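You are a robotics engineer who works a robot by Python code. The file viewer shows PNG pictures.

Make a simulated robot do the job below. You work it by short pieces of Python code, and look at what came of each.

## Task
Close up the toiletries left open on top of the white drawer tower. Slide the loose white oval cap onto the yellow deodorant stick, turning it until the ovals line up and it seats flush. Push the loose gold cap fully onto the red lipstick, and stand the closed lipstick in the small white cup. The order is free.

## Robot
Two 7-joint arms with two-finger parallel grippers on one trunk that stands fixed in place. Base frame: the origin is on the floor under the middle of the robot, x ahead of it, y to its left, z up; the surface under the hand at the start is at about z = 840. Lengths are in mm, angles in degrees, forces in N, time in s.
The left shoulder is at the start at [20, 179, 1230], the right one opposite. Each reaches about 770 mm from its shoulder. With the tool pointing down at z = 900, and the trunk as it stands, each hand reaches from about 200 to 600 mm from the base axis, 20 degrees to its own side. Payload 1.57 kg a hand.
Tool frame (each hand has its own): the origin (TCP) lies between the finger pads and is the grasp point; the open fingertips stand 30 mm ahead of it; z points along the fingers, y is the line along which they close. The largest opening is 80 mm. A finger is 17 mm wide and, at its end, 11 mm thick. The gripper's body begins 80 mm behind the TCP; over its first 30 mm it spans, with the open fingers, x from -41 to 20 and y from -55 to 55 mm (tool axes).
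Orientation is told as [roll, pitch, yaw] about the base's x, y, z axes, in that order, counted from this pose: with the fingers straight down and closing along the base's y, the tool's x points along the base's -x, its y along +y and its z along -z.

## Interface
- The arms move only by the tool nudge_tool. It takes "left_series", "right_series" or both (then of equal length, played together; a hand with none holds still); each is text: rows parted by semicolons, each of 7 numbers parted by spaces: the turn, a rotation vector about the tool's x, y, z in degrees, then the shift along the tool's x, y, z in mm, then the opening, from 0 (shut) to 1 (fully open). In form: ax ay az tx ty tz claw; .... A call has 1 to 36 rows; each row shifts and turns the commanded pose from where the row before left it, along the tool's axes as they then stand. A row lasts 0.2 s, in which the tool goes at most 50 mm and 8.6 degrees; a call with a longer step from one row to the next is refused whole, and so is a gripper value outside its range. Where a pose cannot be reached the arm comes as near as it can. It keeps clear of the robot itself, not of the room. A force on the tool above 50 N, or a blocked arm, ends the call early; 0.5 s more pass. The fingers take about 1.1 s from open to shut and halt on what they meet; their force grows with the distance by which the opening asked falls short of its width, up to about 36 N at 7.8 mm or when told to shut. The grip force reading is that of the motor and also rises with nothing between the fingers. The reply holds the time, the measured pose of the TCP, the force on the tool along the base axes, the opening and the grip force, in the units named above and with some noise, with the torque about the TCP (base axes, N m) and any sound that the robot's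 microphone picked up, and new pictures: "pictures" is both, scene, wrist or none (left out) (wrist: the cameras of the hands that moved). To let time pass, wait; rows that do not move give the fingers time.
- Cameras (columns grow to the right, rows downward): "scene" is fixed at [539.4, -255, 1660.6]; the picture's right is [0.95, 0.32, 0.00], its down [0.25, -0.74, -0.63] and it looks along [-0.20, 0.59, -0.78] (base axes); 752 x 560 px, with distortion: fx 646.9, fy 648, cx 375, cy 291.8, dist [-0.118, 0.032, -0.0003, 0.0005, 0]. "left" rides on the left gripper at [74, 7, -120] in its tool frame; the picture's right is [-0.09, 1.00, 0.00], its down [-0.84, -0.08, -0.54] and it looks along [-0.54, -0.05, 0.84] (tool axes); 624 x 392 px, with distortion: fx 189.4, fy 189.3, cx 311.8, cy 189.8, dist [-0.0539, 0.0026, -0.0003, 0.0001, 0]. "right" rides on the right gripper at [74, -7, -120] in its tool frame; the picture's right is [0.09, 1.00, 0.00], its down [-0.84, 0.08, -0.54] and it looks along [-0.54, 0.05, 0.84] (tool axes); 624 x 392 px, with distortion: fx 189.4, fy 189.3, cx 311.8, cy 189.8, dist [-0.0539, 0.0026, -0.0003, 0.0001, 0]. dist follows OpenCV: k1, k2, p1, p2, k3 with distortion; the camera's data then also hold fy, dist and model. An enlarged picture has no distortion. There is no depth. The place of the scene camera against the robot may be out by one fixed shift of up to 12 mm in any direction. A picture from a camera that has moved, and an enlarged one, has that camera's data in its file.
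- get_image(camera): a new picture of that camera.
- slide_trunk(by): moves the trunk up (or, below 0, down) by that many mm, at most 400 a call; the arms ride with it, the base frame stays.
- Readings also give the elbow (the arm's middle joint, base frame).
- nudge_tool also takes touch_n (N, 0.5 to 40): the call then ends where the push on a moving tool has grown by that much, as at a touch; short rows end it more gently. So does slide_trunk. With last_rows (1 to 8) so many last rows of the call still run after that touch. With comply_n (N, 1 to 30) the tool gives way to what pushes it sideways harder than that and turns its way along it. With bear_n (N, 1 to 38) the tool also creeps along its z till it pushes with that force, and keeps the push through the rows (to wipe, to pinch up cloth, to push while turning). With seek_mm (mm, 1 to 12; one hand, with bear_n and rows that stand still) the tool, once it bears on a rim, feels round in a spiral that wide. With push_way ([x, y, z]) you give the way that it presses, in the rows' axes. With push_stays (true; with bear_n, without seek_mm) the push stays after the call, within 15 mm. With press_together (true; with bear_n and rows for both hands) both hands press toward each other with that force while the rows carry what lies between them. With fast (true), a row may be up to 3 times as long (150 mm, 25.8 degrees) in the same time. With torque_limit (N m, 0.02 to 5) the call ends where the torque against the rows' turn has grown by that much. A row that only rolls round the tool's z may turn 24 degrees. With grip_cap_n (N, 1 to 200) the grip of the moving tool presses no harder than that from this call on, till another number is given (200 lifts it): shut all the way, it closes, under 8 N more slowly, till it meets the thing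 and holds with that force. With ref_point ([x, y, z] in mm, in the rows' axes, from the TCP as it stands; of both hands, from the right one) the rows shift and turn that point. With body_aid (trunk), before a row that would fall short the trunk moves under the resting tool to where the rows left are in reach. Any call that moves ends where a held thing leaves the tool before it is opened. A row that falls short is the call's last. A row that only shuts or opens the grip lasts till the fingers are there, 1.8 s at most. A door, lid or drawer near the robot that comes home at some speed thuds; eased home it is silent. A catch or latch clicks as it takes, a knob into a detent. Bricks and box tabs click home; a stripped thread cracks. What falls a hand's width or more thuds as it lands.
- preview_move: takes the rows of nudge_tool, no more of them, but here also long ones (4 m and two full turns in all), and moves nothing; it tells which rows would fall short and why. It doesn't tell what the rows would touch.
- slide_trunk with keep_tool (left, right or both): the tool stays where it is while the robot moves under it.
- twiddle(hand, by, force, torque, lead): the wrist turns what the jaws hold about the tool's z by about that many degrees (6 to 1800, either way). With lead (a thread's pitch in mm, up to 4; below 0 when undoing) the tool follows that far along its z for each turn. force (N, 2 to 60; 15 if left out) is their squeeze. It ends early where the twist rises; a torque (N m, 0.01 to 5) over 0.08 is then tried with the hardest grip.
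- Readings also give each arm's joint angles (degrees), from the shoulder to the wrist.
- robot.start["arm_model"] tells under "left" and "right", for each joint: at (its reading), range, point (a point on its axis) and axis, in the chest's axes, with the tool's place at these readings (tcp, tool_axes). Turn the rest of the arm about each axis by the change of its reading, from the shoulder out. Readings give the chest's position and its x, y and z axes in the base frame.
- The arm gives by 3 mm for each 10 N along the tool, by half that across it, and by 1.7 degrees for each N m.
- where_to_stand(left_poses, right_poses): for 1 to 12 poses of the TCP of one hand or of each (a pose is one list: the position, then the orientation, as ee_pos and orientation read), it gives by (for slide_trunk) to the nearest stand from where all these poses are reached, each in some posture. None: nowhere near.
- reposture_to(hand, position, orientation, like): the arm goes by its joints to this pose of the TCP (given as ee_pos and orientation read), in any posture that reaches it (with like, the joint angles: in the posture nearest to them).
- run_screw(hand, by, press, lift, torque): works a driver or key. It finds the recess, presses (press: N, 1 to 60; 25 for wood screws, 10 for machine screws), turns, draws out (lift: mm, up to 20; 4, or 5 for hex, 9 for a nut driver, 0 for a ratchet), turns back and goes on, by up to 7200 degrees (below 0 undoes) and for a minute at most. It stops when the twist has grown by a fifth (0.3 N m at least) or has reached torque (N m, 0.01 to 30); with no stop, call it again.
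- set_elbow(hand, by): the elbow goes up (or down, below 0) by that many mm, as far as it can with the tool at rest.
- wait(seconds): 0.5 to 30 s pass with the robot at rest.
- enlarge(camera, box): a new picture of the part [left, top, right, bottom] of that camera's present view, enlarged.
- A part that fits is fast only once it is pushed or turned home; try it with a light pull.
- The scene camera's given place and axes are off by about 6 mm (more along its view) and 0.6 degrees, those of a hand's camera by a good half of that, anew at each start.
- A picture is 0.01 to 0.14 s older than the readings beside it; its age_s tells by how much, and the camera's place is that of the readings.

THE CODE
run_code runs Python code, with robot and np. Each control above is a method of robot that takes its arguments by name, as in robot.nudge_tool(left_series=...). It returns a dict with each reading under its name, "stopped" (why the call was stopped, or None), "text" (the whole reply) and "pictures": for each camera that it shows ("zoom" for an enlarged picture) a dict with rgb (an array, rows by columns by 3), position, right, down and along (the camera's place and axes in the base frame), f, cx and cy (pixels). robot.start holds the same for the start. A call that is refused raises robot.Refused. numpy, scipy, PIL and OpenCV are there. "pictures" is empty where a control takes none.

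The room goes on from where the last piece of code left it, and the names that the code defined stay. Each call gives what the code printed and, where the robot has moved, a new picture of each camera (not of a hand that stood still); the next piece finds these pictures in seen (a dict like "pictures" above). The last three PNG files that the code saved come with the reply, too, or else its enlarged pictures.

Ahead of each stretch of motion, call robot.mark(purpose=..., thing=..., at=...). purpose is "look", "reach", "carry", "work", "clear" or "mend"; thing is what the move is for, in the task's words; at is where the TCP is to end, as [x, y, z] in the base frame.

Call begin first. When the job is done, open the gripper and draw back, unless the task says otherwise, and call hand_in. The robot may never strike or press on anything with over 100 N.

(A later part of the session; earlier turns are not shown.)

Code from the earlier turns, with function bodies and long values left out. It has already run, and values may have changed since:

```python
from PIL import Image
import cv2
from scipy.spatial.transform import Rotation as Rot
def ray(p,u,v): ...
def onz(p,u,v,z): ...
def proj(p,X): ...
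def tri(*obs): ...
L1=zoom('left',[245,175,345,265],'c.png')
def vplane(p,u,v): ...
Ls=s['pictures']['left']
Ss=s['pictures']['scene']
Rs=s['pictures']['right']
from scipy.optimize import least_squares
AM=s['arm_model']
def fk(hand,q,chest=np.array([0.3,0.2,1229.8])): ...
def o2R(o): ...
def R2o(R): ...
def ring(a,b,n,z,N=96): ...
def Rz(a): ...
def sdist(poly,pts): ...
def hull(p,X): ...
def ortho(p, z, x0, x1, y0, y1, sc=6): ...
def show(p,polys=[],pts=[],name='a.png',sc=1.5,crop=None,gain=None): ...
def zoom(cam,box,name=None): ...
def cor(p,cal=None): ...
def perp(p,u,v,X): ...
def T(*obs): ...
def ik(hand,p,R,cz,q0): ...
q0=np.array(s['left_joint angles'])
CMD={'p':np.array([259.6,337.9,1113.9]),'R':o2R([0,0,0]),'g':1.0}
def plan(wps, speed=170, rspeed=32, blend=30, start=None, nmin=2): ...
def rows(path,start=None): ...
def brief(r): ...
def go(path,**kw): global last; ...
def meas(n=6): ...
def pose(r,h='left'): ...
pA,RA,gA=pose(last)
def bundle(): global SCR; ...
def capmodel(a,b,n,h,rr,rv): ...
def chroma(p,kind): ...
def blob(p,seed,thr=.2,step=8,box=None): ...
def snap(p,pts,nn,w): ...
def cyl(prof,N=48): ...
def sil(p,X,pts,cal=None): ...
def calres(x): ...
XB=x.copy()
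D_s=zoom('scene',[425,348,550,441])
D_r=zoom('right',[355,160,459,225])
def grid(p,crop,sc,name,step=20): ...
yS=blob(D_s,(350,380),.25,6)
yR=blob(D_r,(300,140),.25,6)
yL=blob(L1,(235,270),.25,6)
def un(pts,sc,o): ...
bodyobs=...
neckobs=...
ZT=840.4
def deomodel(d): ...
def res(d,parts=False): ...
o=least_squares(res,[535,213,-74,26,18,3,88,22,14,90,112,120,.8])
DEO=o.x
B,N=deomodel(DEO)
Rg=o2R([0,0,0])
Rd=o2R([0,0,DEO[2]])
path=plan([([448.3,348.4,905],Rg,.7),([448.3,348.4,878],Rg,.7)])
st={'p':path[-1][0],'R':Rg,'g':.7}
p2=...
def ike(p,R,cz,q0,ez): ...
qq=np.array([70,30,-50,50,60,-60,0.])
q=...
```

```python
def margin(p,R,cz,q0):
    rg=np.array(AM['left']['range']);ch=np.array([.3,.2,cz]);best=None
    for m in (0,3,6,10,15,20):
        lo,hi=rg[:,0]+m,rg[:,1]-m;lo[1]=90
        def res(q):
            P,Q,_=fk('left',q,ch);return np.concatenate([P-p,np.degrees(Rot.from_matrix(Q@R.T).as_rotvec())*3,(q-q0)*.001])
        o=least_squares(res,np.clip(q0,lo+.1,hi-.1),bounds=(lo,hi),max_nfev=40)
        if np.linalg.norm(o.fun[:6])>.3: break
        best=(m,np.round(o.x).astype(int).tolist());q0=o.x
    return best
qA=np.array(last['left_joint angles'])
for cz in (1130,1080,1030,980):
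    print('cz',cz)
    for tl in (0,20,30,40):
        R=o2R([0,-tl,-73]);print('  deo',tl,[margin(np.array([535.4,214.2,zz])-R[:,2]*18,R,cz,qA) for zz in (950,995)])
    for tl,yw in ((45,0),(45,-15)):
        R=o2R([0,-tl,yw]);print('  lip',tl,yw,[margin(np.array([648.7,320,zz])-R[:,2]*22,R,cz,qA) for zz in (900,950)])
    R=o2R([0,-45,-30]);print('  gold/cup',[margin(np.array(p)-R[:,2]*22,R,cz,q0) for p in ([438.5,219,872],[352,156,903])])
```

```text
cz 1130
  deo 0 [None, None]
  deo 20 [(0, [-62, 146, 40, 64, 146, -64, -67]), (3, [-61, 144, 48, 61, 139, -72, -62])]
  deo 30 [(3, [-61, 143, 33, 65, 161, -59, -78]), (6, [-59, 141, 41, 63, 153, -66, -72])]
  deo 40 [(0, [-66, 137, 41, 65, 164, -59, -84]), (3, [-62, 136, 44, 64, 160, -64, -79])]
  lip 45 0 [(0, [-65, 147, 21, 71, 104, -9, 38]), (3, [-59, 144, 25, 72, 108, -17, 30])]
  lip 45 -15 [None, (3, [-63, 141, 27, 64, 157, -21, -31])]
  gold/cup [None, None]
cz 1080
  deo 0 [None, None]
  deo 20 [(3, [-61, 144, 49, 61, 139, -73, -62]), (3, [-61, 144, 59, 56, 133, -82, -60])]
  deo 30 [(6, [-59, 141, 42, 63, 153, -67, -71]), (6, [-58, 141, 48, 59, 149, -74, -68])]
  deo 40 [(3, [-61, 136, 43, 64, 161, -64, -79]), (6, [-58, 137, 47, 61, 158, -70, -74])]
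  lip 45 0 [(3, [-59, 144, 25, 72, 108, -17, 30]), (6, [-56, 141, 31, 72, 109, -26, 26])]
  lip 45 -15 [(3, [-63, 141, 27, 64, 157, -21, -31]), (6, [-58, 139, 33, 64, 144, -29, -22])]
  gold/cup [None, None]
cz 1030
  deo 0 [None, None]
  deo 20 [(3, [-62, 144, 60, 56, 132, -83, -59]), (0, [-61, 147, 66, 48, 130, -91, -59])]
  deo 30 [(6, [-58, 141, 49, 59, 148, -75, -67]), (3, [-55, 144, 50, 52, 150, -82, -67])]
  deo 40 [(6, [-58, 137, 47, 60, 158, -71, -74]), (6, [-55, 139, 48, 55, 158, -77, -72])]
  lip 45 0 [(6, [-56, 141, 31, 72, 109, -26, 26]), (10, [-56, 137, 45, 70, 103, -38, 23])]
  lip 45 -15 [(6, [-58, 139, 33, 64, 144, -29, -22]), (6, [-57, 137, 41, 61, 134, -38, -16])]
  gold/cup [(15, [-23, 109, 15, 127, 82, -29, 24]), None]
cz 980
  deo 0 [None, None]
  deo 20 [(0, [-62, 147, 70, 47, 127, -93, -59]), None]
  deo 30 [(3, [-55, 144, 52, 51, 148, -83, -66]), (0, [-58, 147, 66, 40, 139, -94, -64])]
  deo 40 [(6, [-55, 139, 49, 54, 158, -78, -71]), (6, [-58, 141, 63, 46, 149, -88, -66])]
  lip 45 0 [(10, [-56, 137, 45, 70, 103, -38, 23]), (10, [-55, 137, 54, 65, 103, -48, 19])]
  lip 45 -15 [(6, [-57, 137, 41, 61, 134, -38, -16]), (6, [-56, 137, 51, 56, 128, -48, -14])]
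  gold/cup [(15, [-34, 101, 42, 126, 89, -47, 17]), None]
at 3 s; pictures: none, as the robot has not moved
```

```python
def sweep(qa,qb,cz=1229.8,n=11):
    for t in np.linspace(0,1,n):
        P,Q,pts=fk('left',qa+(qb-qa)*t,np.array([.3,.2,cz]));print('%.1f'%t,P.round(),R2o(Q).round(),'elbow',pts[3].round(),'wrist',pts[5].round())
for ez in (1240,1180,1120):
    qb,e,el=ike(pA,RA,1229.8,np.array([50,52,-43,80,65,-98,17.]),ez);print(ez,qb,e,el);sweep(qA,qb)
print('to deodorant')
for ez in (1175,1120):
    qb,e,el=ike(np.array([535,214,1020.]),o2R([0,0,-73]),1229.8,np.array([75,27,-56,58,64,-104,-50.]),ez);print(ez,qb,e,el);sweep(qA,qb)
```

```text
1240 [  97.63   55.92 -120.32   79.14   99.39  -67.59   19.29] 0.0 [ 204.03  406.93 1240.  ]
0.0 [448. 348. 930.] [ 0.  0. -1.] elbow [ 227.  378. 1291.] wrist [ 449.  348. 1140.]
0.1 [421. 460. 983.] [ 6. -4. 10.] elbow [ 176.  409. 1323.] wrist [ 411.  436. 1192.]
0.2 [ 369.  538. 1007.] [ 6. -7. 21.] elbow [ 122.  435. 1330.] wrist [ 355.  507. 1214.]
0.3 [314. 576. 995.] [ 3. -6. 30.] elbow [  75.  454. 1314.] wrist [ 301.  554. 1203.]
0.4 [278. 576. 956.] [-2. -3. 36.] elbow [  46.  466. 1281.] wrist [ 265.  574. 1166.]
0.5 [271. 545. 910.] [-7.  1. 37.] elbow [  38.  471. 1241.] wrist [ 258.  567. 1118.]
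0.6 [289. 493. 872.] [-12.   5.  33.] elbow [  52.  469. 1205.] wrist [ 280.  538. 1077.]
0.7 [324. 435. 854.] [-15.   6.  26.] elbow [  85.  461. 1182.] wrist [ 322.  493. 1056.]
0.8 [366. 385. 859.] [-14.   6.  16.] elbow [ 128.  447. 1179.] wrist [ 371.  440. 1062.]
0.9 [408. 353. 885.] [-9.  3.  7.] elbow [ 171.  429. 1199.] wrist [ 415.  389. 1091.]
1.0 [447. 347. 931.] [ 0.  0. -1.] elbow [ 204.  407. 1240.] wrist [ 448.  347. 1141.]
1180 [ 72.04  58.51 -80.49  79.14  82.01 -82.68  19.48] 0.0 [ 189.15  413.16 1180.  ]
0.0 [448. 348. 930.] [ 0.  0. -1.] elbow [ 227.  378. 1291.] wrist [ 449.  348. 1140.]
0.1 [427. 446. 980.] [ 6. -3.  8.] elbow [ 182.  407. 1318.] wrist [ 418.  424. 1189.]
0.2 [ 385.  519. 1008.] [ 8. -5. 16.] elbow [ 134.  432. 1325.] wrist [ 374.  486. 1215.]
0.3 [ 338.  562. 1008.] [ 7. -6. 24.] elbow [  91.  451. 1314.] wrist [ 329.  531. 1215.]
0.4 [301. 576. 985.] [ 4. -4. 29.] elbow [  60.  464. 1287.] wrist [ 296.  557. 1194.]
0.5 [285. 564. 949.] [ 0. -1. 31.] elbow [  45.  470. 1252.] wrist [ 282.  562. 1159.]
0.6 [291. 531. 914.] [-4.  2. 29.] elbow [  48.  470. 1215.] wrist [ 291.  546. 1124.]
0.7 [317. 485. 890.] [-7.  4. 24.] elbow [  70.  464. 1184.] wrist [ 321.  513. 1098.]
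0.8 [357. 434. 884.] [-8.  4. 17.] elbow [ 104.  452. 1165.] wrist [ 364.  466. 1091.]
0.9 [402. 386. 897.] [-6.  3.  8.] elbow [ 146.  435. 1163.] wrist [ 409.  409. 1106.]
1.0 [447. 347. 931.] [ 0.  0. -1.] elbow [ 189.  413. 1180.] wrist [ 448.  347. 1141.]
1120 [ 50.09  51.83 -44.01  79.14  64.54 -97.25  15.11] 0.0 [ 183.33  396.19 1120.  ]
0.0 [448. 348. 930.] [ 0.  0. -1.] elbow [ 227.  378. 1291.] wrist [ 449.  348. 1140.]
0.1 [429. 437. 976.] [ 5. -2.  6.] elbow [ 183.  408. 1311.] wrist [ 422.  417. 1185.]
0.2 [ 392.  505. 1003.] [ 8. -4. 13.] elbow [ 138.  433. 1314.] wrist [ 384.  474. 1210.]
0.3 [ 350.  549. 1006.] [ 8. -4. 18.] elbow [  98.  452. 1301.] wrist [ 345.  517. 1214.]
0.4 [315. 568. 990.] [ 6. -3. 23.] elbow [  67.  465. 1274.] wrist [ 314.  543. 1199.]
0.5 [296. 565. 961.] [ 4. -1. 25.] elbow [  50.  470. 1238.] wrist [ 299.  551. 1171.]
0.6 [296. 541. 930.] [ 1.  2. 24.] elbow [  50.  469. 1198.] wrist [ 303.  542. 1140.]
0.7 [317. 503. 905.] [-2.  4. 21.] elbow [  66.  460. 1161.] wrist [ 326.  514. 1114.]
0.8 [353. 455. 894.] [-4.  4. 15.] elbow [  96.  445. 1133.] wrist [ 364.  471. 1103.]
0.9 [399. 402. 902.] [-3.  3.  7.] elbow [ 137.  423. 1119.] wrist [ 407.  414. 1112.]
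1.0 [447. 347. 931.] [ 0.  0. -1.] elbow [ 183.  396. 1120.] wrist [ 448.  347. 1141.]
to deodorant
1175 [  74.89   28.06  -56.51   58.75   64.3  -104.4   -49.56] 0.0 [ 283.26  295.52 1175.  ]
0.0 [448. 348. 930.] [ 0.  0. -1.] elbow [ 227.  378. 1291.] wrist [ 449.  348. 1140.]
0.1 [427. 462. 988.] [ 6. -4.  3.] elbow [ 172.  416. 1312.] wrist [ 415.  441. 1196.]
0.2 [ 378.  543. 1012.] [ 7. -5.  7.] elbow [ 117.  445. 1306.] wrist [ 363.  515. 1220.]
0.3 [ 327.  584. 1000.] [ 5. -4.  9.] elbow [  73.  463. 1277.] wrist [ 314.  564. 1208.]
0.4 [295. 587. 960.] [-0. -3.  8.] elbow [  49.  471. 1232.] wrist [ 286.  586. 1170.]
0.5 [295. 555. 913.] [-7. -1.  3.] elbow [  51.  466. 1181.] wrist [ 289.  580. 1122.]
0.6 [325. 498. 878.] [-13.  -1.  -8.] elbow [  79.  451. 1137.] wrist [ 326.  545. 1082.]
0.7 [376. 427. 868.] [-16.  -4. -21.] elbow [ 126.  424. 1109.] wrist [ 386.  486. 1069.]
0.8 [436. 351. 890.] [-15.  -6. -38.] elbow [ 183.  389. 1106.] wrist [ 452.  407. 1091.]
0.9 [491. 279. 942.] [ -9.  -6. -56.] elbow [ 239.  345. 1129.] wrist [ 507.  315. 1148.]
1.0 [ 535.  214. 1020.] [ -0.   0. -73.] elbow [ 283.  296. 1175.] wrist [ 535.  214. 1230.]
1120 [  64.8    18.82  -28.17   59.87   37.38 -115.    -58.6 ] 2.0 [ 284.29  260.67 1133.16]
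0.0 [448. 348. 930.] [ 0.  0. -1.] elbow [ 227.  378. 1291.] wrist [ 449.  348. 1140.]
0.1 [430. 461. 989.] [ 6. -4.  1.] elbow [ 171.  418. 1308.] wrist [ 416.  438. 1197.]
0.2 [ 384.  545. 1016.] [ 9. -5.  3.] elbow [ 115.  448. 1299.] wrist [ 366.  510. 1223.]
0.3 [ 332.  592. 1007.] [ 8. -4.  4.] elbow [  70.  465. 1266.] wrist [ 318.  560. 1214.]
0.4 [297. 602. 969.] [ 5. -3.  3.] elbow [  46.  471. 1217.] wrist [ 288.  585. 1179.]
0.5 [292. 578. 921.] [-1. -1. -2.] elbow [  47.  463. 1162.] wrist [ 288.  581. 1131.]
0.6 [319. 526. 881.] [ -6.  -1. -12.] elbow [  74.  442. 1113.] wrist [ 321.  550. 1090.]
0.7 [370. 456. 866.] [-10.  -2. -24.] elbow [ 121.  410. 1081.] wrist [ 378.  494. 1073.]
0.8 [432. 376. 884.] [-11.  -4. -40.] elbow [ 180.  368. 1073.] wrist [ 445.  416. 1090.]
0.9 [491. 294. 937.] [ -7.  -4. -57.] elbow [ 238.  317. 1091.] wrist [ 503.  321. 1145.]
1.0 [ 535.  214. 1019.] [  0.  -0. -73.] elbow [ 284.  261. 1133.] wrist [ 533.  214. 1229.]
at 3 s; pictures: none, as the robot has not moved
```

```python
print('counter edge',onz(cor(Rs),315,4,860),onz(cor(Rs),298,238,860),onz(cor(Ls),143,117,860))
def margin2(p,R,cz,q0,flip):
    rg=np.array(AM['left']['range']);ch=np.array([.3,.2,cz]);best=None
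    for m in (0,2,4,6,8,10,15,20):
        lo,hi=rg[:,0]+m,rg[:,1]-m
        if flip: lo[1]=90
        else: hi[1]=90
        def res(q):
            P,Q,_=fk('left',q,ch);return np.concatenate([P-p,np.degrees(Rot.from_matrix(Q@R.T).as_rotvec())*3,(q-q0)*.001])
        o=least_squares(res,np.clip(q0,lo+.1,hi-.1),bounds=(lo,hi),max_nfev=80)
        if np.linalg.norm(o.fun[:6])>.3: break
        best=(m,np.round(o.x).astype(int).tolist());q0=o.x
    return best
qr=np.array([20,60,-30,120,60,-70,0.])
for cz in (1090,):
    R=o2R([0,-30,0]);print('cap',margin2(np.array([448.3,348.4,859])-R[:,2]*19,R,cz,qA,1))
    R=o2R([0,-30,-73]);print('deo',[margin2(np.array([535.4,214.2,zz])-R[:,2]*19,R,cz,qA,1) for zz in (945,1000)])
for cz in (1090,1160,1230):
    for yw in (-15,-30,-45,-60):
        R=o2R([0,-42,yw]);print(cz,yw,'gold/cup',[margin2(np.array(p)-R[:,2]*22,R,cz,qr,0) for p in ([438.5,219,872],[352,156,903])])
```

```text
counter edge [234.13 -19.57 860.  ] [752.2  -19.44 860.  ] [227.75  10.02 860.  ]
cap (20, [-34, 113, 14, 113, 77, -39, 45])
deo [(6, [-60, 141, 41, 64, 154, -65, -73]), (6, [-58, 141, 47, 60, 149, -73, -68])]
1090 -15 gold/cup [(10, [21, 62, -20, 131, 50, -74, 32]), None]
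1090 -30 gold/cup [(15, [19, 66, -17, 125, 66, -64, 10]), None]
1090 -45 gold/cup [(20, [21, 66, -16, 116, 82, -65, -15]), (2, [10, 72, -6, 142, 76, -65, 8])]
1090 -60 gold/cup [(20, [29, 63, -20, 105, 94, -72, -37]), (10, [13, 69, -6, 133, 90, -69, -16])]
1160 -15 gold/cup [(15, [10, 58, -21, 127, 39, -65, 30]), None]
1160 -30 gold/cup [(20, [13, 65, -23, 120, 58, -53, 9]), None]
1160 -45 gold/cup [(20, [14, 63, -20, 112, 77, -56, -20]), (4, [-1, 70, -12, 138, 64, -55, 5])]
1160 -60 gold/cup [(20, [22, 60, -23, 101, 91, -64, -44]), (10, [4, 68, -12, 130, 83, -59, -22])]
1230 -15 gold/cup [(20, [3, 50, -22, 118, 31, -56, 24]), (2, [-1, 56, -32, 141, 15, -68, 46])]
1230 -30 gold/cup [(20, [6, 57, -24, 112, 52, -47, 2]), (6, [-3, 64, -28, 138, 31, -53, 30])]
1230 -45 gold/cup [(20, [10, 57, -23, 104, 74, -50, -28]), (10, [1, 70, -28, 131, 54, -43, 4])]
1230 -60 gold/cup [(20, [18, 56, -28, 94, 90, -58, -52]), (20, [5, 68, -27, 123, 78, -46, -27])]
at 3 s; pictures: none, as the robot has not moved
```

```python
for uv in ((82,310),(75,350),(60,380)):
    o_,d_=ray(cor(Ss),*uv);t=-(o_[:2]@d_[:2])/(d_[:2]@d_[:2]);X=o_+t*d_;print('chest outline',X,np.linalg.norm(X[:2]));assert np.linalg.norm(X[:2])<190
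robot.mark(purpose='reach',thing='white oval cap',at=[439,348,875])
last=robot.slide_trunk(by=-140,keep_tool='left');print(last['text'],last['stopped'])
Rg=o2R([0,-30,0]);Rd=o2R([0,-30,-73]);OFF=19
pg=np.array([448.3,348.4,859])-Rg[:,2]*OFF
path=plan([(pg+[-4,0,22],o2R([0,-26,0]),.7),(pg,Rg,.7)],speed=80,rspeed=30,blend=12)
st={'p':pg,'R':Rg,'g':.7}
pd=np.array([535.4,214.2,859+90.5])-Rd[:,2]*OFF
p2=plan([(pg+[0,0,50],Rg,.7),([485,300,1020],o2R([0,-30,-45]),.7),(pd+[0,0,55],Rd,.7),(pd+[0,0,-3],Rd,.7)],start=st)
print(len(path),len(p2),robot.preview_move(left_series=rows(path+p2))['text'])
```

```text
chest outline [  51.7    78.04 1048.28] 93.61331180930745
chest outline [ 31.3   53.31 986.43] 61.817033899916645
chest outline [ 11.74  23.11 949.28] 25.9195580192691
clock: 5.2
left_ee_pos: [446.8, 346.1, 931.4]
left_orientation: [0.0, 0.1, -0.9]
left_ft_force: [-0.1, 0.2, -0.1]
left_torque: [0.0, 0.0, -0.01]
left_opening: 57.7
left_gripper_force: 0.0
left_joint angles: [-47.4, 133.1, 28.7, 81.2, 123.5, -70.8, 12.1]
left_elbow: [192.6, 381.6, 1215.9]
right_ee_pos: [401.4, -8.5, 991.4]
right_orientation: [0.0, 0.0, -0.1]
right_ft_force: [0.3, 0.1, 0.5]
right_torque: [-0.01, 0.01, 0.01]
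right_opening: 80.0
right_gripper_force: 0.0
right_joint angles: [91.3, 17.8, -70.3, 91.5, -88.2, 110.0, -105.8]
right_elbow: [303.1, -241.9, 1110.0]
trunk travel left (down, up): [-143.0, 427.0]
chest position: [0.2, 0.3, 1092.7]
chest axes: [[1.0, 0.0, 0.0001], [0.0, 1.0, 0.0001], [-0.0001, -0.0001, 1.0]] None
9 18 every row is in reach
at 5 s; pictures: scene, right
```

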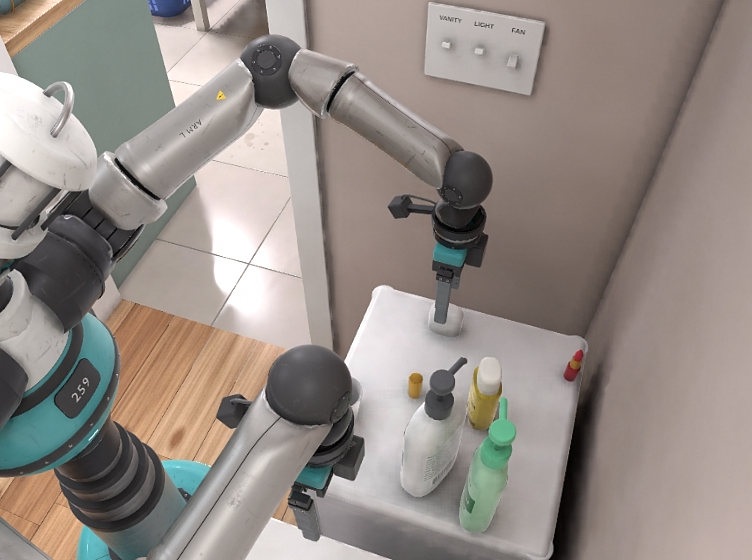

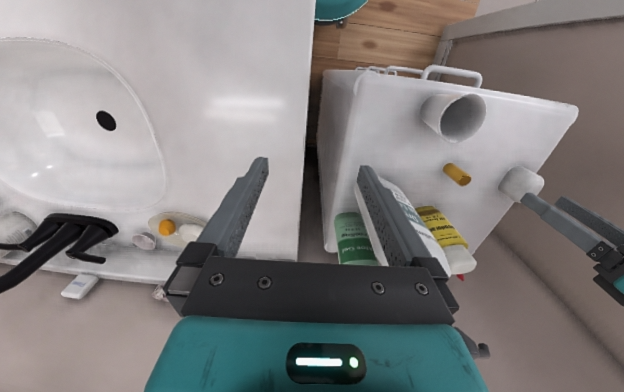

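```python
CMD['p']=np.array([446.9,346.5,930.8])
path=plan([(pg+[-2,0,20],o2R([0,-26,0]),.65),(pg,Rg,.62)],speed=80,rspeed=32,blend=12)
robot.mark(purpose='reach',thing='white oval cap',at=pg.round(1).tolist())
r=go(path)
def zat(cam,X,name=None,w=None):
    full=robot.get_image(camera=cam)['pictures'][cam];full['cam']=cam
    u,v=proj(cor(full),X)[0];w=w or (126 if cam=='scene' else 104);h=w*(560/752 if cam=='scene' else 392/624)
    return zoom(cam,[u-w/2,v-h/2,u+w/2,v+h/2],name)
B_l=zat('left',[448,348,862],'a.png',150);B_s=zat('scene',[448,348,885],'b.png');B_r=zat('right',[448,348,862],'c.png')
```

```text
stopped: None
clock: 7.3
left_ee_pos: [439.0, 349.0, 875.2]
left_orientation: [-0.2, -30.2, 0.1]
left_ft_force: [-0.4, -0.4, -0.7]
left_torque: [0.0, -0.01, -0.01]
left_opening: 48.6
left_gripper_force: 0.1
left_joint angles: [-33.3, 114.4, 11.9, 112.5, 77.2, -36.5, 45.7]
left_elbow: [110.7, 440.9, 1182.0]
left joints allow a turn about the tool's z of: [240.0, -130.0]
trunk travel left (down, up): [-143.0, 427.0]
chest position: [0.4, 0.2, 1092.7]
cmd [438.8  348.4  875.45] [  0. -30.   0.]
at 7 s; pictures: scene, left, a.png, b.png, c.png
```

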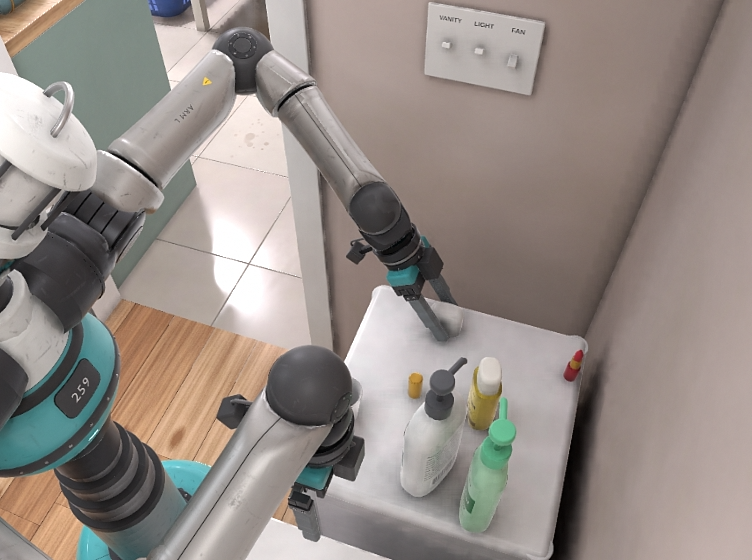

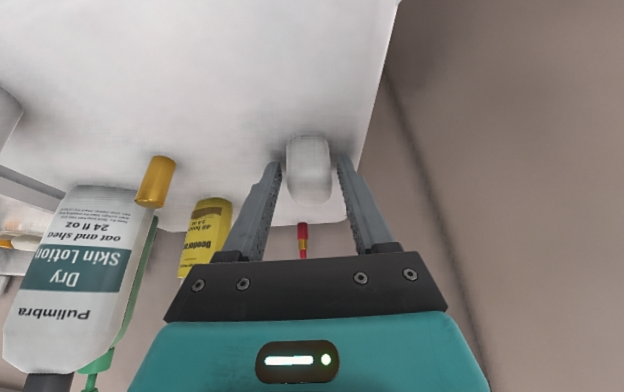

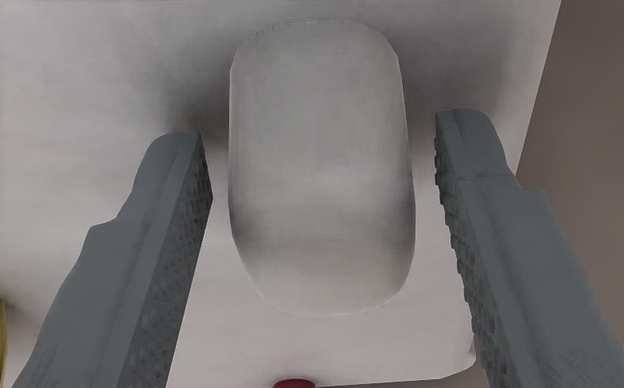

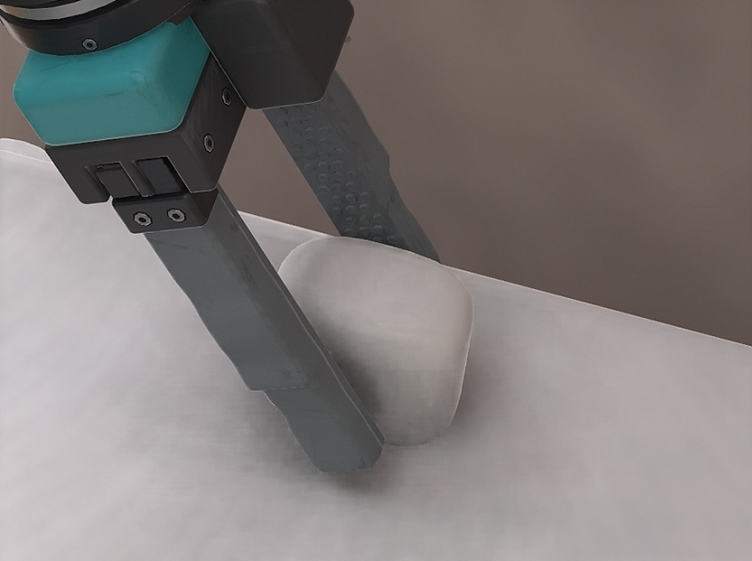

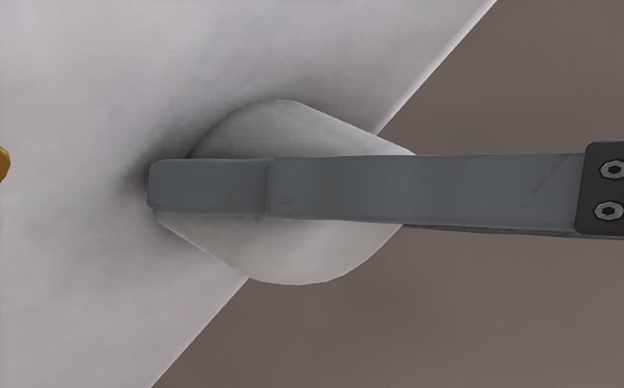

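```python
pB,RB,gB=pose(last)
B_lip=zat('left',[649,320,875]);B_gold=zat('left',[438.5,219,860]);B_deo=zat('left',[535,214,885],None,140);Br_cup=zat('right',[352,156,880],None,120);Br_gold=zat('right',[438.5,219,860]);Br_deo=zat('right',[535,214,925],None,130)
Image.fromarray(np.vstack([np.hstack([B_lip['rgb'],B_gold['rgb']]),np.hstack([Br_cup['rgb'],Br_deo['rgb']])])).save('c.png')
r=go([(CMD['p'],CMD['R'],0.0)],grip_cap_n=30)
C_l=zat('left',[448,348,862],'a.png',150);C_s=zat('scene',[448,348,885],'b.png')
```

```text
stopped: None
clock: 8.3
left_ee_pos: [439.1, 349.1, 875.5]
left_orientation: [-0.1, -30.2, 0.1]
left_ft_force: [0.6, 0.0, 0.3]
left_mean force: [0.05, -0.07, 0.05]
left_torque: [0.01, -0.02, 0.03]
left_opening: 35.0
left_gripper_force: 27.8
left_joint angles: [-33.3, 114.4, 11.9, 112.5, 77.2, -36.5, 45.7]
left_elbow: [110.7, 440.9, 1182.0]
left joints allow a turn about the tool's z of: [240.0, -130.0]
trunk travel left (down, up): [-143.0, 427.0]
chest position: [0.3, 0.3, 1092.7]
cmd [438.8  348.4  875.45] [  0. -30.   0.]
at 8 s; pictures: scene, left, c.png, a.png, b.png
```

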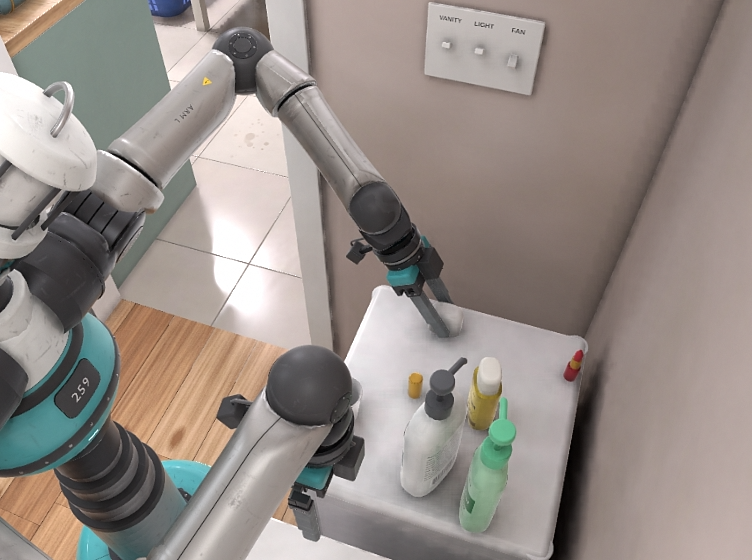

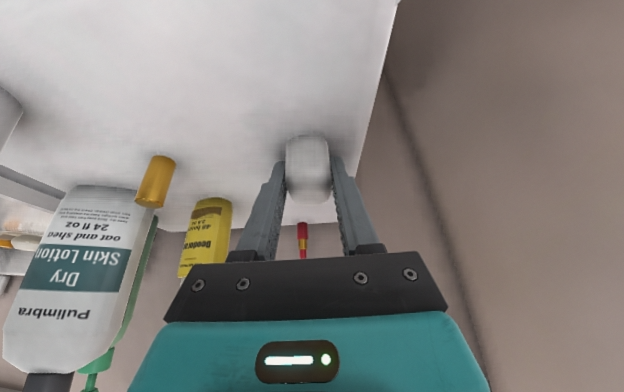

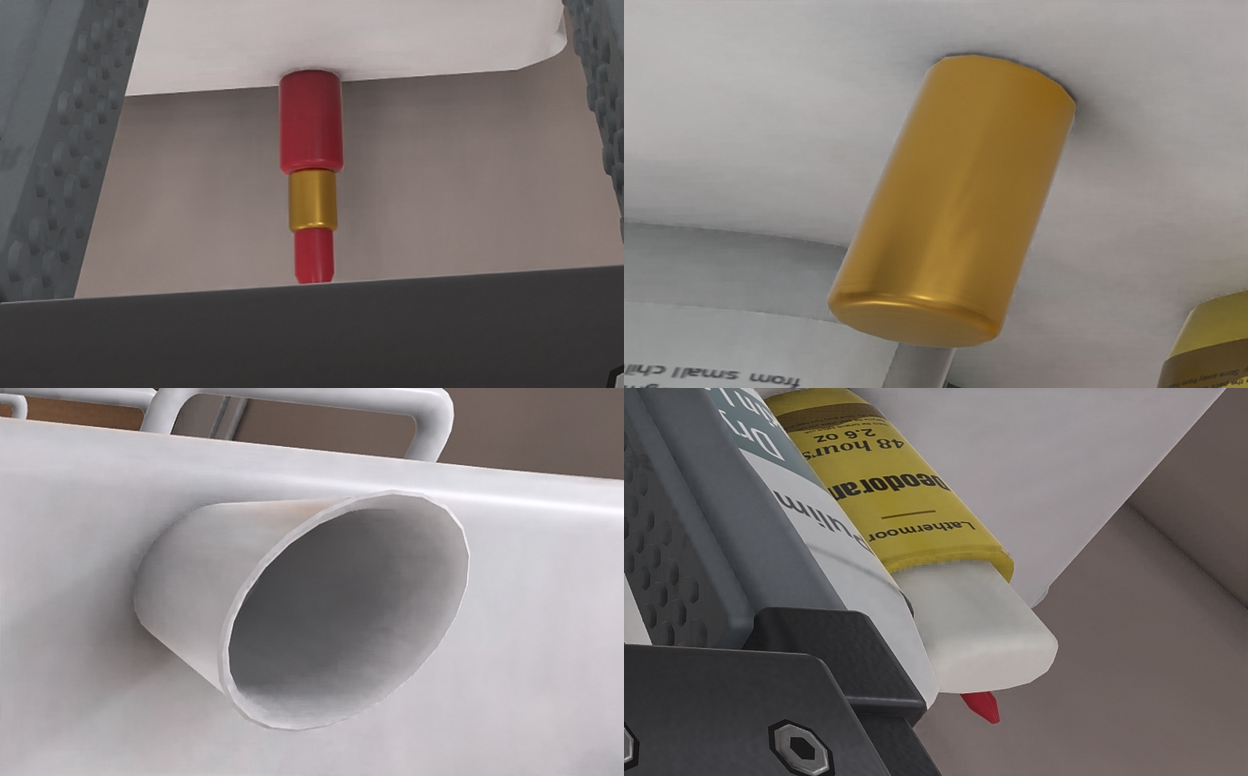

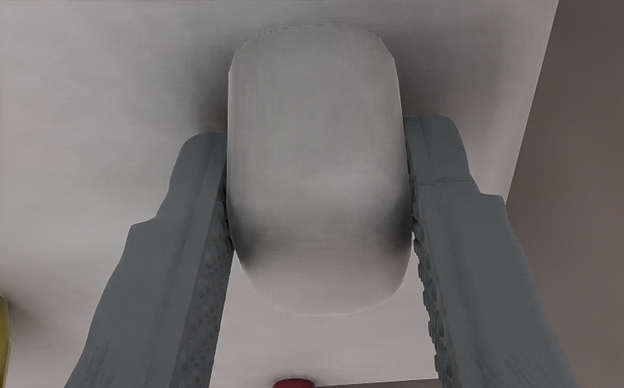

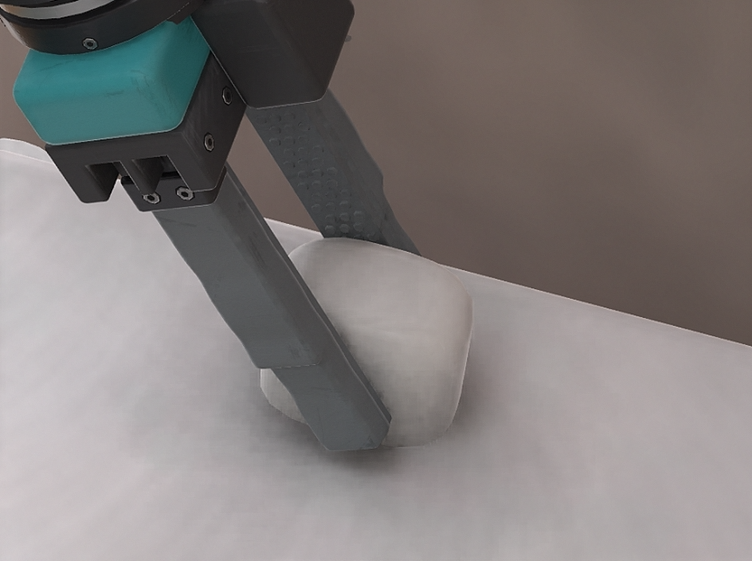

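```python
pC,RC,gC=pose(last)
CMD['p']=np.array([439.0,349.0,875.4])
tgt=np.array([pd[0],pd[1],1003.])
path=plan([([441,346,925],o2R([0,-30,-4]),0),([485,295,1012],o2R([0,-30,-45]),0),(tgt+[-3,5,12],Rd,0),(tgt,Rd,0)],speed=150,rspeed=34,blend=18)
print(len(path),robot.preview_move(left_series=rows(path))['text'])
robot.mark(purpose='carry',thing='white oval cap',at=pd.round(1).tolist())
r=go(path)
E_l=zat('left',[535,214,965],'a.png',190);E_s=zat('scene',[535,214,965],'b.png');E_r=zat('right',[535,214,965],'c.png',130)
```

```text
15 every row is in reach
stopped: None
clock: 11.6
left_ee_pos: [532.9, 223.3, 1001.6]
left_orientation: [-0.1, -30.1, -73.0]
left_ft_force: [0.5, -0.4, -0.5]
left_torque: [-0.02, 0.0, 0.0]
left_opening: 35.0
left_gripper_force: 27.9
left_joint angles: [-61.4, 138.9, 53.0, 60.8, 144.2, -72.5, -66.2]
left_elbow: [234.3, 354.0, 1189.8]
left joints allow a turn about the tool's z of: [110.0, -240.0]
trunk travel left (down, up): [-143.0, 427.0]
chest position: [0.3, 0.3, 1092.7]
cmd [ 532.62  223.28 1003.  ] [  0. -30. -73.]
at 12 s; pictures: scene, left, a.png, b.png, c.png
```

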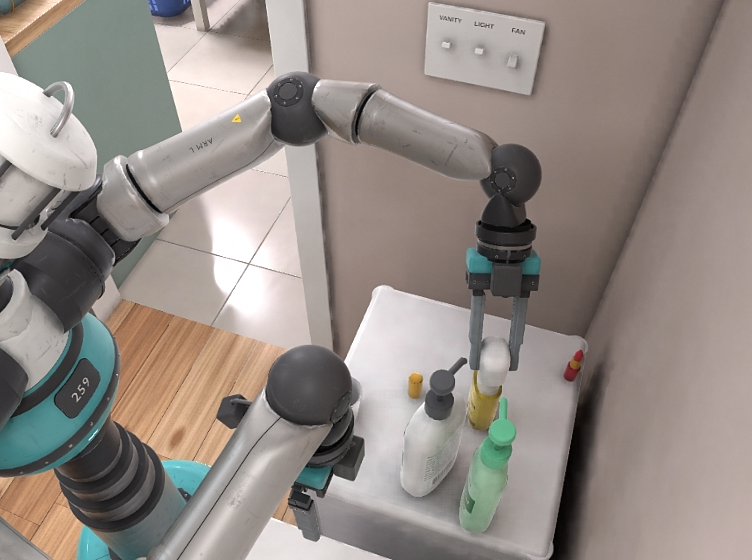

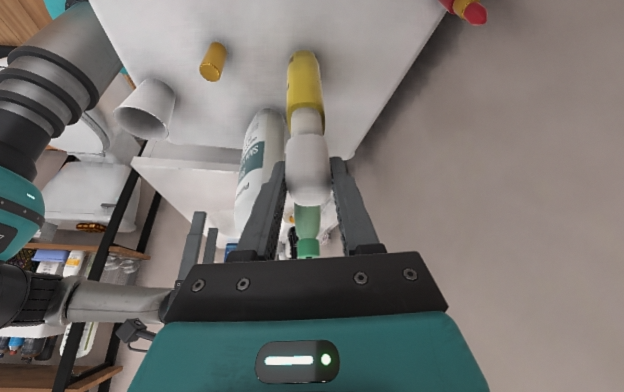

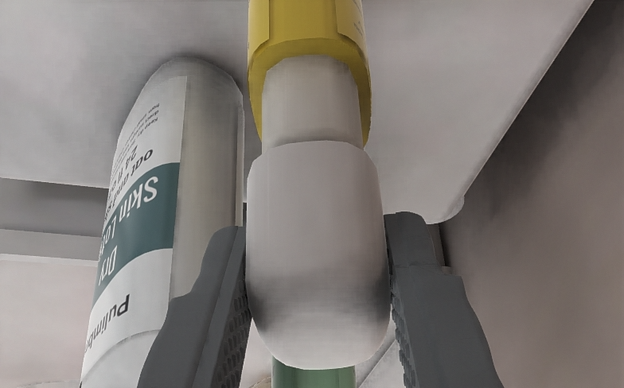

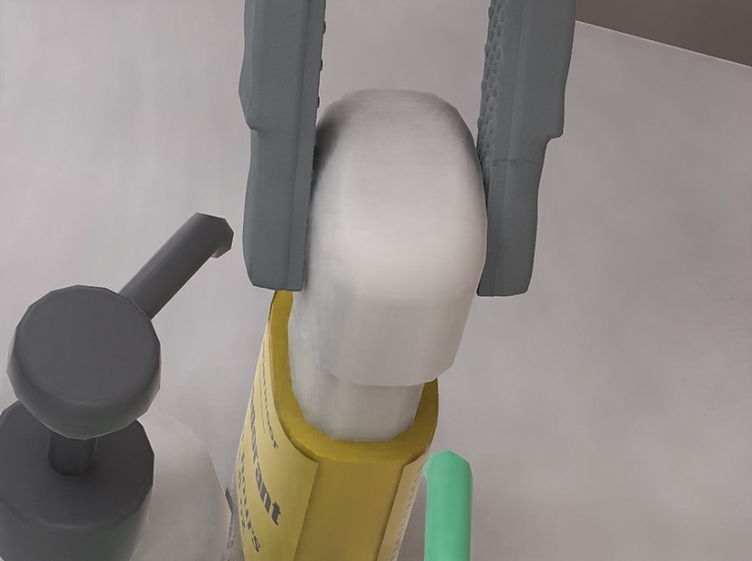

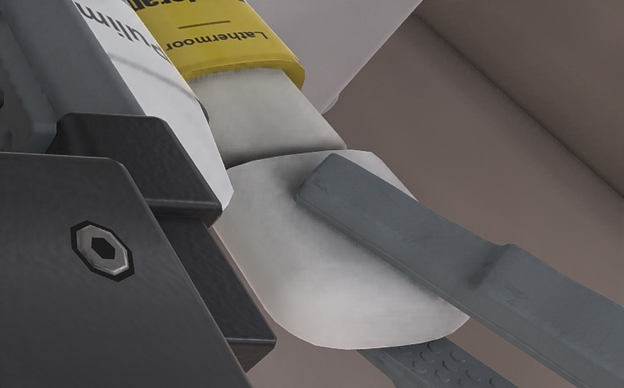

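```python
pE,RE,gE=pose(last)
E_l2=zoom('left',[220,42,390,149]);E_lip=zoom('left',[410,0,514,65]);E_gold=zat('left',[438.5,219,860]);E_cup=zat('left',[352,156,875],None,120)
capE=[(E_l,[(250,166),(260,156),(274,147),(295,142.5),(320,140),(343,141),(360,148),(375,163),(380,195),(383,228),(247,195),(246,222),(257,331),(272,355),(287,365),(315,369),(345,367),(367,360),(380,345),(388,325)]),
(E_s,[(318,122),(330,105),(349,92),(375,88),(405,89),(435,95),(455,108),(470,132),(486,250),(478,285),(468,320),(456,358),(448,370),(425,382),(400,386),(370,385),(340,380)]),
(E_r,[(232,168),(255,161),(285,154),(312,151),(350,149),(372,153),(395,176),(412,196),(465,322),(448,335),(410,343),(370,348),(340,348),(315,345),(290,334),(270,314),(250,285),(228,250)])]
neckE=[(E_l,[(262,130),(261,105),(263,80),(268,69),(283,59),(305,55),(330,56),(345,63),(356,83),(360,110),(362,138)]),
(E_s,[(289,335),(290,370),(293,392),(302,415),(312,427),(335,438),(360,441),(388,440),(408,429),(417,410),(422,390)]),
(E_r,[(192,82),(215,73),(245,68),(278,68),(300,92),(325,120),(342,141)])]
bodyE=[(E_l,[(248,10),(248,50),(248,90),(253,120),(260,139),(362,10),(366,45),(370,85),(370,120),(365,143)]),
(E_s,[(276,293),(270,312),(438,385),(438,415),(434,440)]),(E_r,[(250,8),(275,35),(300,63),(305,77),(302,88)])]
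def refine(p,X,pts,w=2.5):
    H=hull(cor(p),X);pts=np.array(pts,float);e=.5
    g=np.stack([sdist(H,pts+[e,0])-sdist(H,pts-[e,0]),sdist(H,pts+[0,e])-sdist(H,pts-[0,e])],1);g/=np.linalg.norm(g,axis=1)[:,None]
    return snap(p,pts,g,w)
CM=capmodel(*XB[25:31]);B,N=deomodel(DEO)
def capX(v): return CM@(Rz(v[5])@Rot.from_euler('xy',v[3:5],degrees=True).as_matrix()).T+v[:3]
v0=np.array([535.6,214.2,966.5,0,0,-73])
capE=[(p,refine(p,capX(v0),q)) for p,q in capE];neckE=[(p,refine(p,N,q)) for p,q in neckE];bodyE=[(p,refine(p,B,q)) for p,q in bodyE]
def res(x,parts=False):
    B,N=deomodel(np.r_[x[6:9],DEO[3:]]);X=capX(x[:6]);pp=[]
    for i in range(3):
        of=x[9+2*i:11+2*i]
        pp+=[sil(capE[i][0],X,capE[i][1]+of),sil(neckE[i][0],N,neckE[i][1]+of),sil(bodyE[i][0],B,bodyE[i][1]+of)]
    return pp if parts else np.concatenate(pp+[x[9:]*.1])
o=least_squares(res,np.r_[v0,DEO[:3],np.zeros(6)]);x=o.x;print('cap',x[:6],'deo',x[6:9],x[9:],[round(float(np.sqrt((a**2).mean())),2) for a in res(x,True)])
print('sd',np.sqrt(np.diag(np.linalg.inv(o.jac.T@o.jac)))*.35)
B,N=deomodel(np.r_[x[6:9],DEO[3:]])
for i,(p,nm,cr) in enumerate(((E_l,'a.png',[200,0,440,388]),(E_s,'b.png',[220,60,540,500]),(E_r,'c.png',[150,0,500,388]))):
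    show(p,[hull(cor(p),Y)-x[9+2*i:11+2*i] for Y in (capX(x[:6]),B,N)],np.vstack([capE[i][1],neckE[i][1],bodyE[i][1]]),nm,2,crop=cr)
```

```text
cap [536.39 212.23 966.06  -0.32   0.84 -72.73] deo [536.2  213.6  -71.98] [-0.32 -0.9   4.41  3.88 -3.55 -1.48] [0.2, 0.33, 0.38, 0.16, 0.2, 0.18, 0.21, 0.35, 0.79]
sd [0.47 0.45 0.13 0.46 0.57 0.52 0.5  0.37 0.48 1.72 1.02 2.33 1.33 1.1
 0.98]
at 12 s; pictures: a.png, b.png, c.png
```

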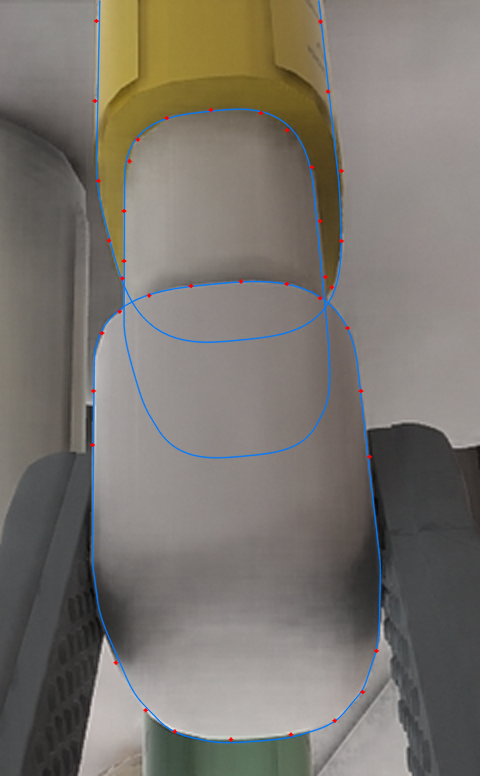

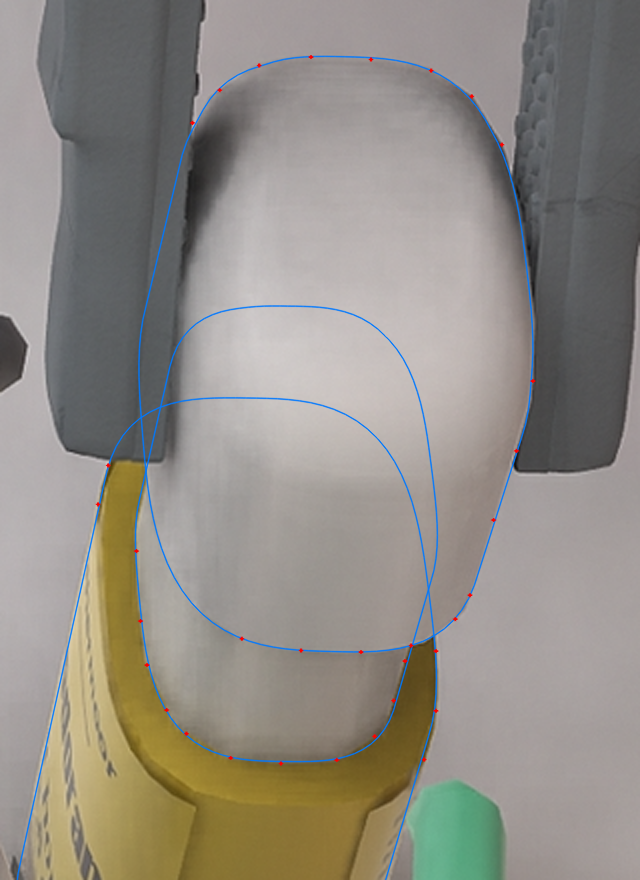

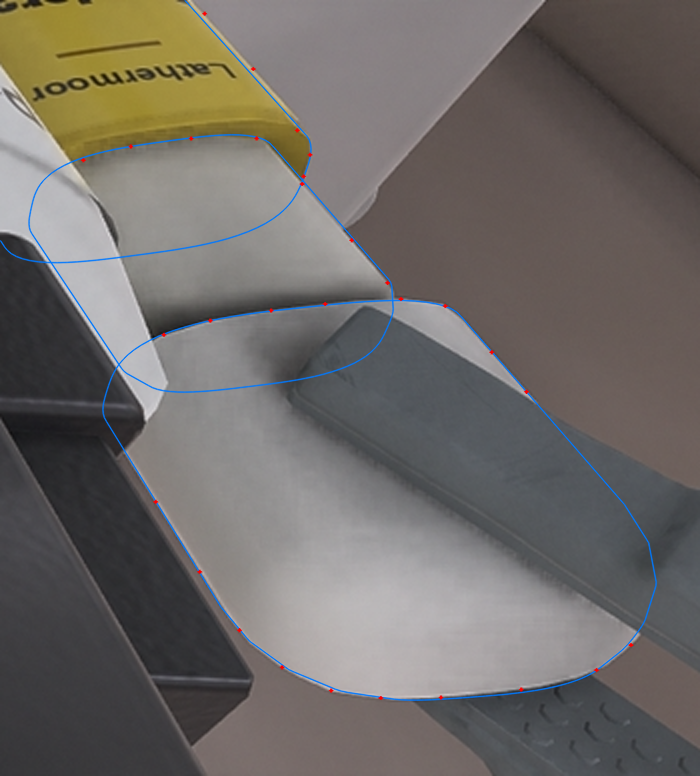

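```python
capb=x[:3].copy();Rn=o2R([0,-30.4,-72.5])
loc=RE.T@(capb-pE)
shift=np.array([-.25,1.1,0])-(Rn@loc-Rd@loc)
p0=CMD['p'].copy()
zs=[-1.5,-4,-8,-12,-16,-20,-24,-27,-29,-31,-32.5,-34,-35,-36,-37,-38,-39]
path=[(p0+shift*min(1,(i+1)/2)+[0,0,dz],Rn,0) for i,dz in enumerate(zs)]
robot.mark(purpose='work',thing='white oval cap onto the yellow deodorant stick',at=(p0+shift+[0,0,-37]).round(1).tolist())
r=go(path,touch_n=4)
F_l=zat('left',[535,214,935],'a.png',190);F_s=zat('scene',[535,214,935],'b.png');F_r=zat('right',[535,214,935],'c.png',104)
```

```text
stopped: stopped in row 16 (left hand): the force on the tool changed by as much as was asked; the commanded pose now lies on the row's line, as far along as the tool got
clock: 15.3
left_ee_pos: [531.4, 223.6, 968.7]
left_orientation: [0.0, -30.4, -72.5]
left_ft_force: [0.1, -0.3, 1.7]
left_torque: [-0.02, 0.01, 0.04]
left_opening: 35.0
left_gripper_force: 28.2
left_joint angles: [-64.3, 137.1, 52.6, 63.8, 143.3, -68.0, -67.0]
left_elbow: [235.3, 362.1, 1174.8]
left joints allow a turn about the tool's z of: [100.0, -250.0]
trunk travel left (down, up): [-146.0, 424.0]
chest position: [0.2, 0.3, 1092.7]
stopped in row 16 (left hand): the force on the tool changed by as much as was asked; the commanded pose now lies on the row's line, as far along as the tool got
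cmd [532.2  224.59 963.92] [  0.  -30.4 -72.5]
at 15 s; pictures: scene, left, a.png, b.png, c.png
```

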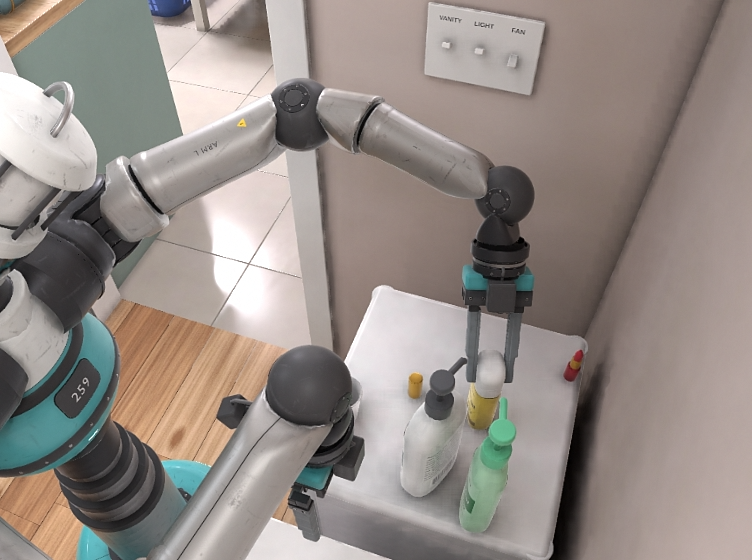

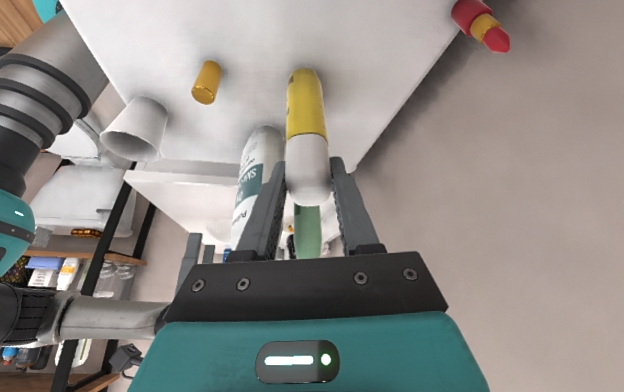

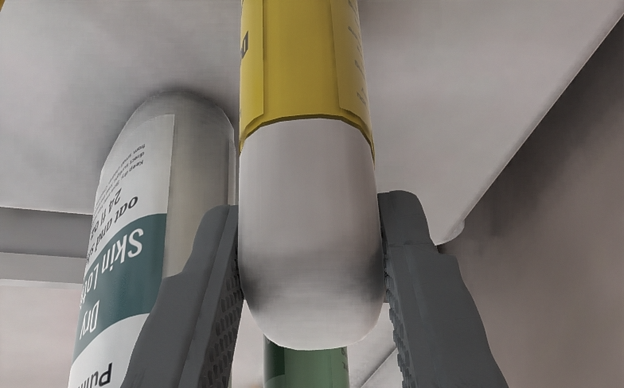

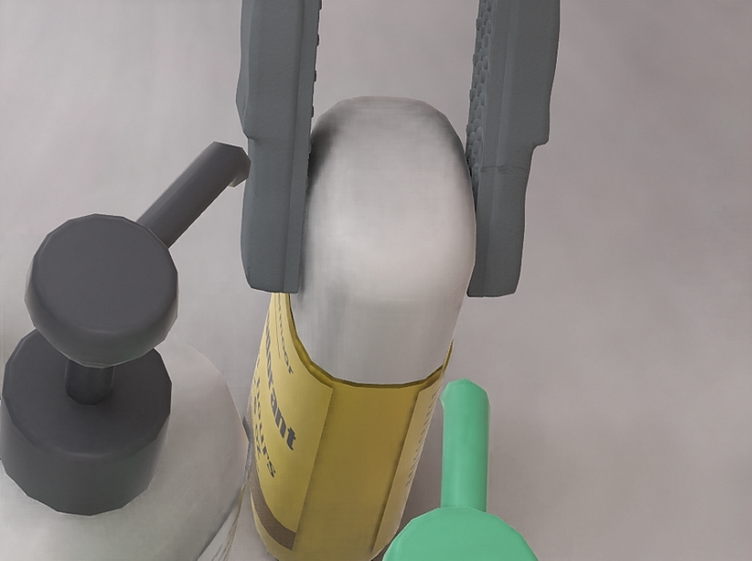

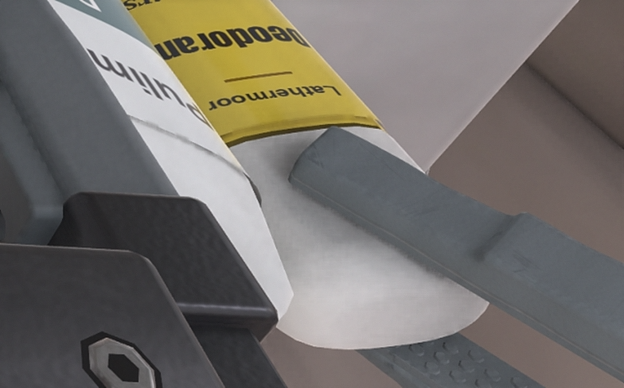

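```python
F_lip=zoom('left',[430,0,534,65]);F_gold=zat('left',[438.5,219,860]);F_cup=zat('left',[352,156,875],None,120);pF,RF,gF=pose(last)
CMD['p']=np.array([532.2,224.59,968.7]);p0=CMD['p'].copy()
fwd=Rz(-72.5)@[1,0,0]
path=[(p0+[0,0,-d]+fwd*.2*max(0,d-1.5),Rn,0) for d in np.arange(1,11)*.9]
r=go(path,touch_n=18)
G_l=zat('left',[535,214,935],'a.png',104);G_s=zat('scene',[535,214,935],'b.png');G_r=zat('right',[535,214,935],'c.png',104)
```

```text
stopped: None
clock: 17.5
left_ee_pos: [533.6, 225.0, 967.5]
left_orientation: [0.3, -30.7, -72.4]
left_ft_force: [-0.9, 2.1, 13.8]
left_torque: [0.01, 0.14, -0.02]
left_opening: 35.0
left_gripper_force: 27.6
left_joint angles: [-64.7, 137.0, 52.8, 63.6, 143.4, -67.6, -67.3]
left_elbow: [232.7, 362.5, 1171.7]
left joints allow a turn about the tool's z of: [100.0, -250.0]
trunk travel left (down, up): [-146.0, 424.0]
chest position: [-1.4, 0.8, 1093.2]
heard: snap
cmd [532.65 223.16 959.7 ] [  0.  -30.4 -72.5]
at 18 s; pictures: scene, a.png, b.png, c.png
```

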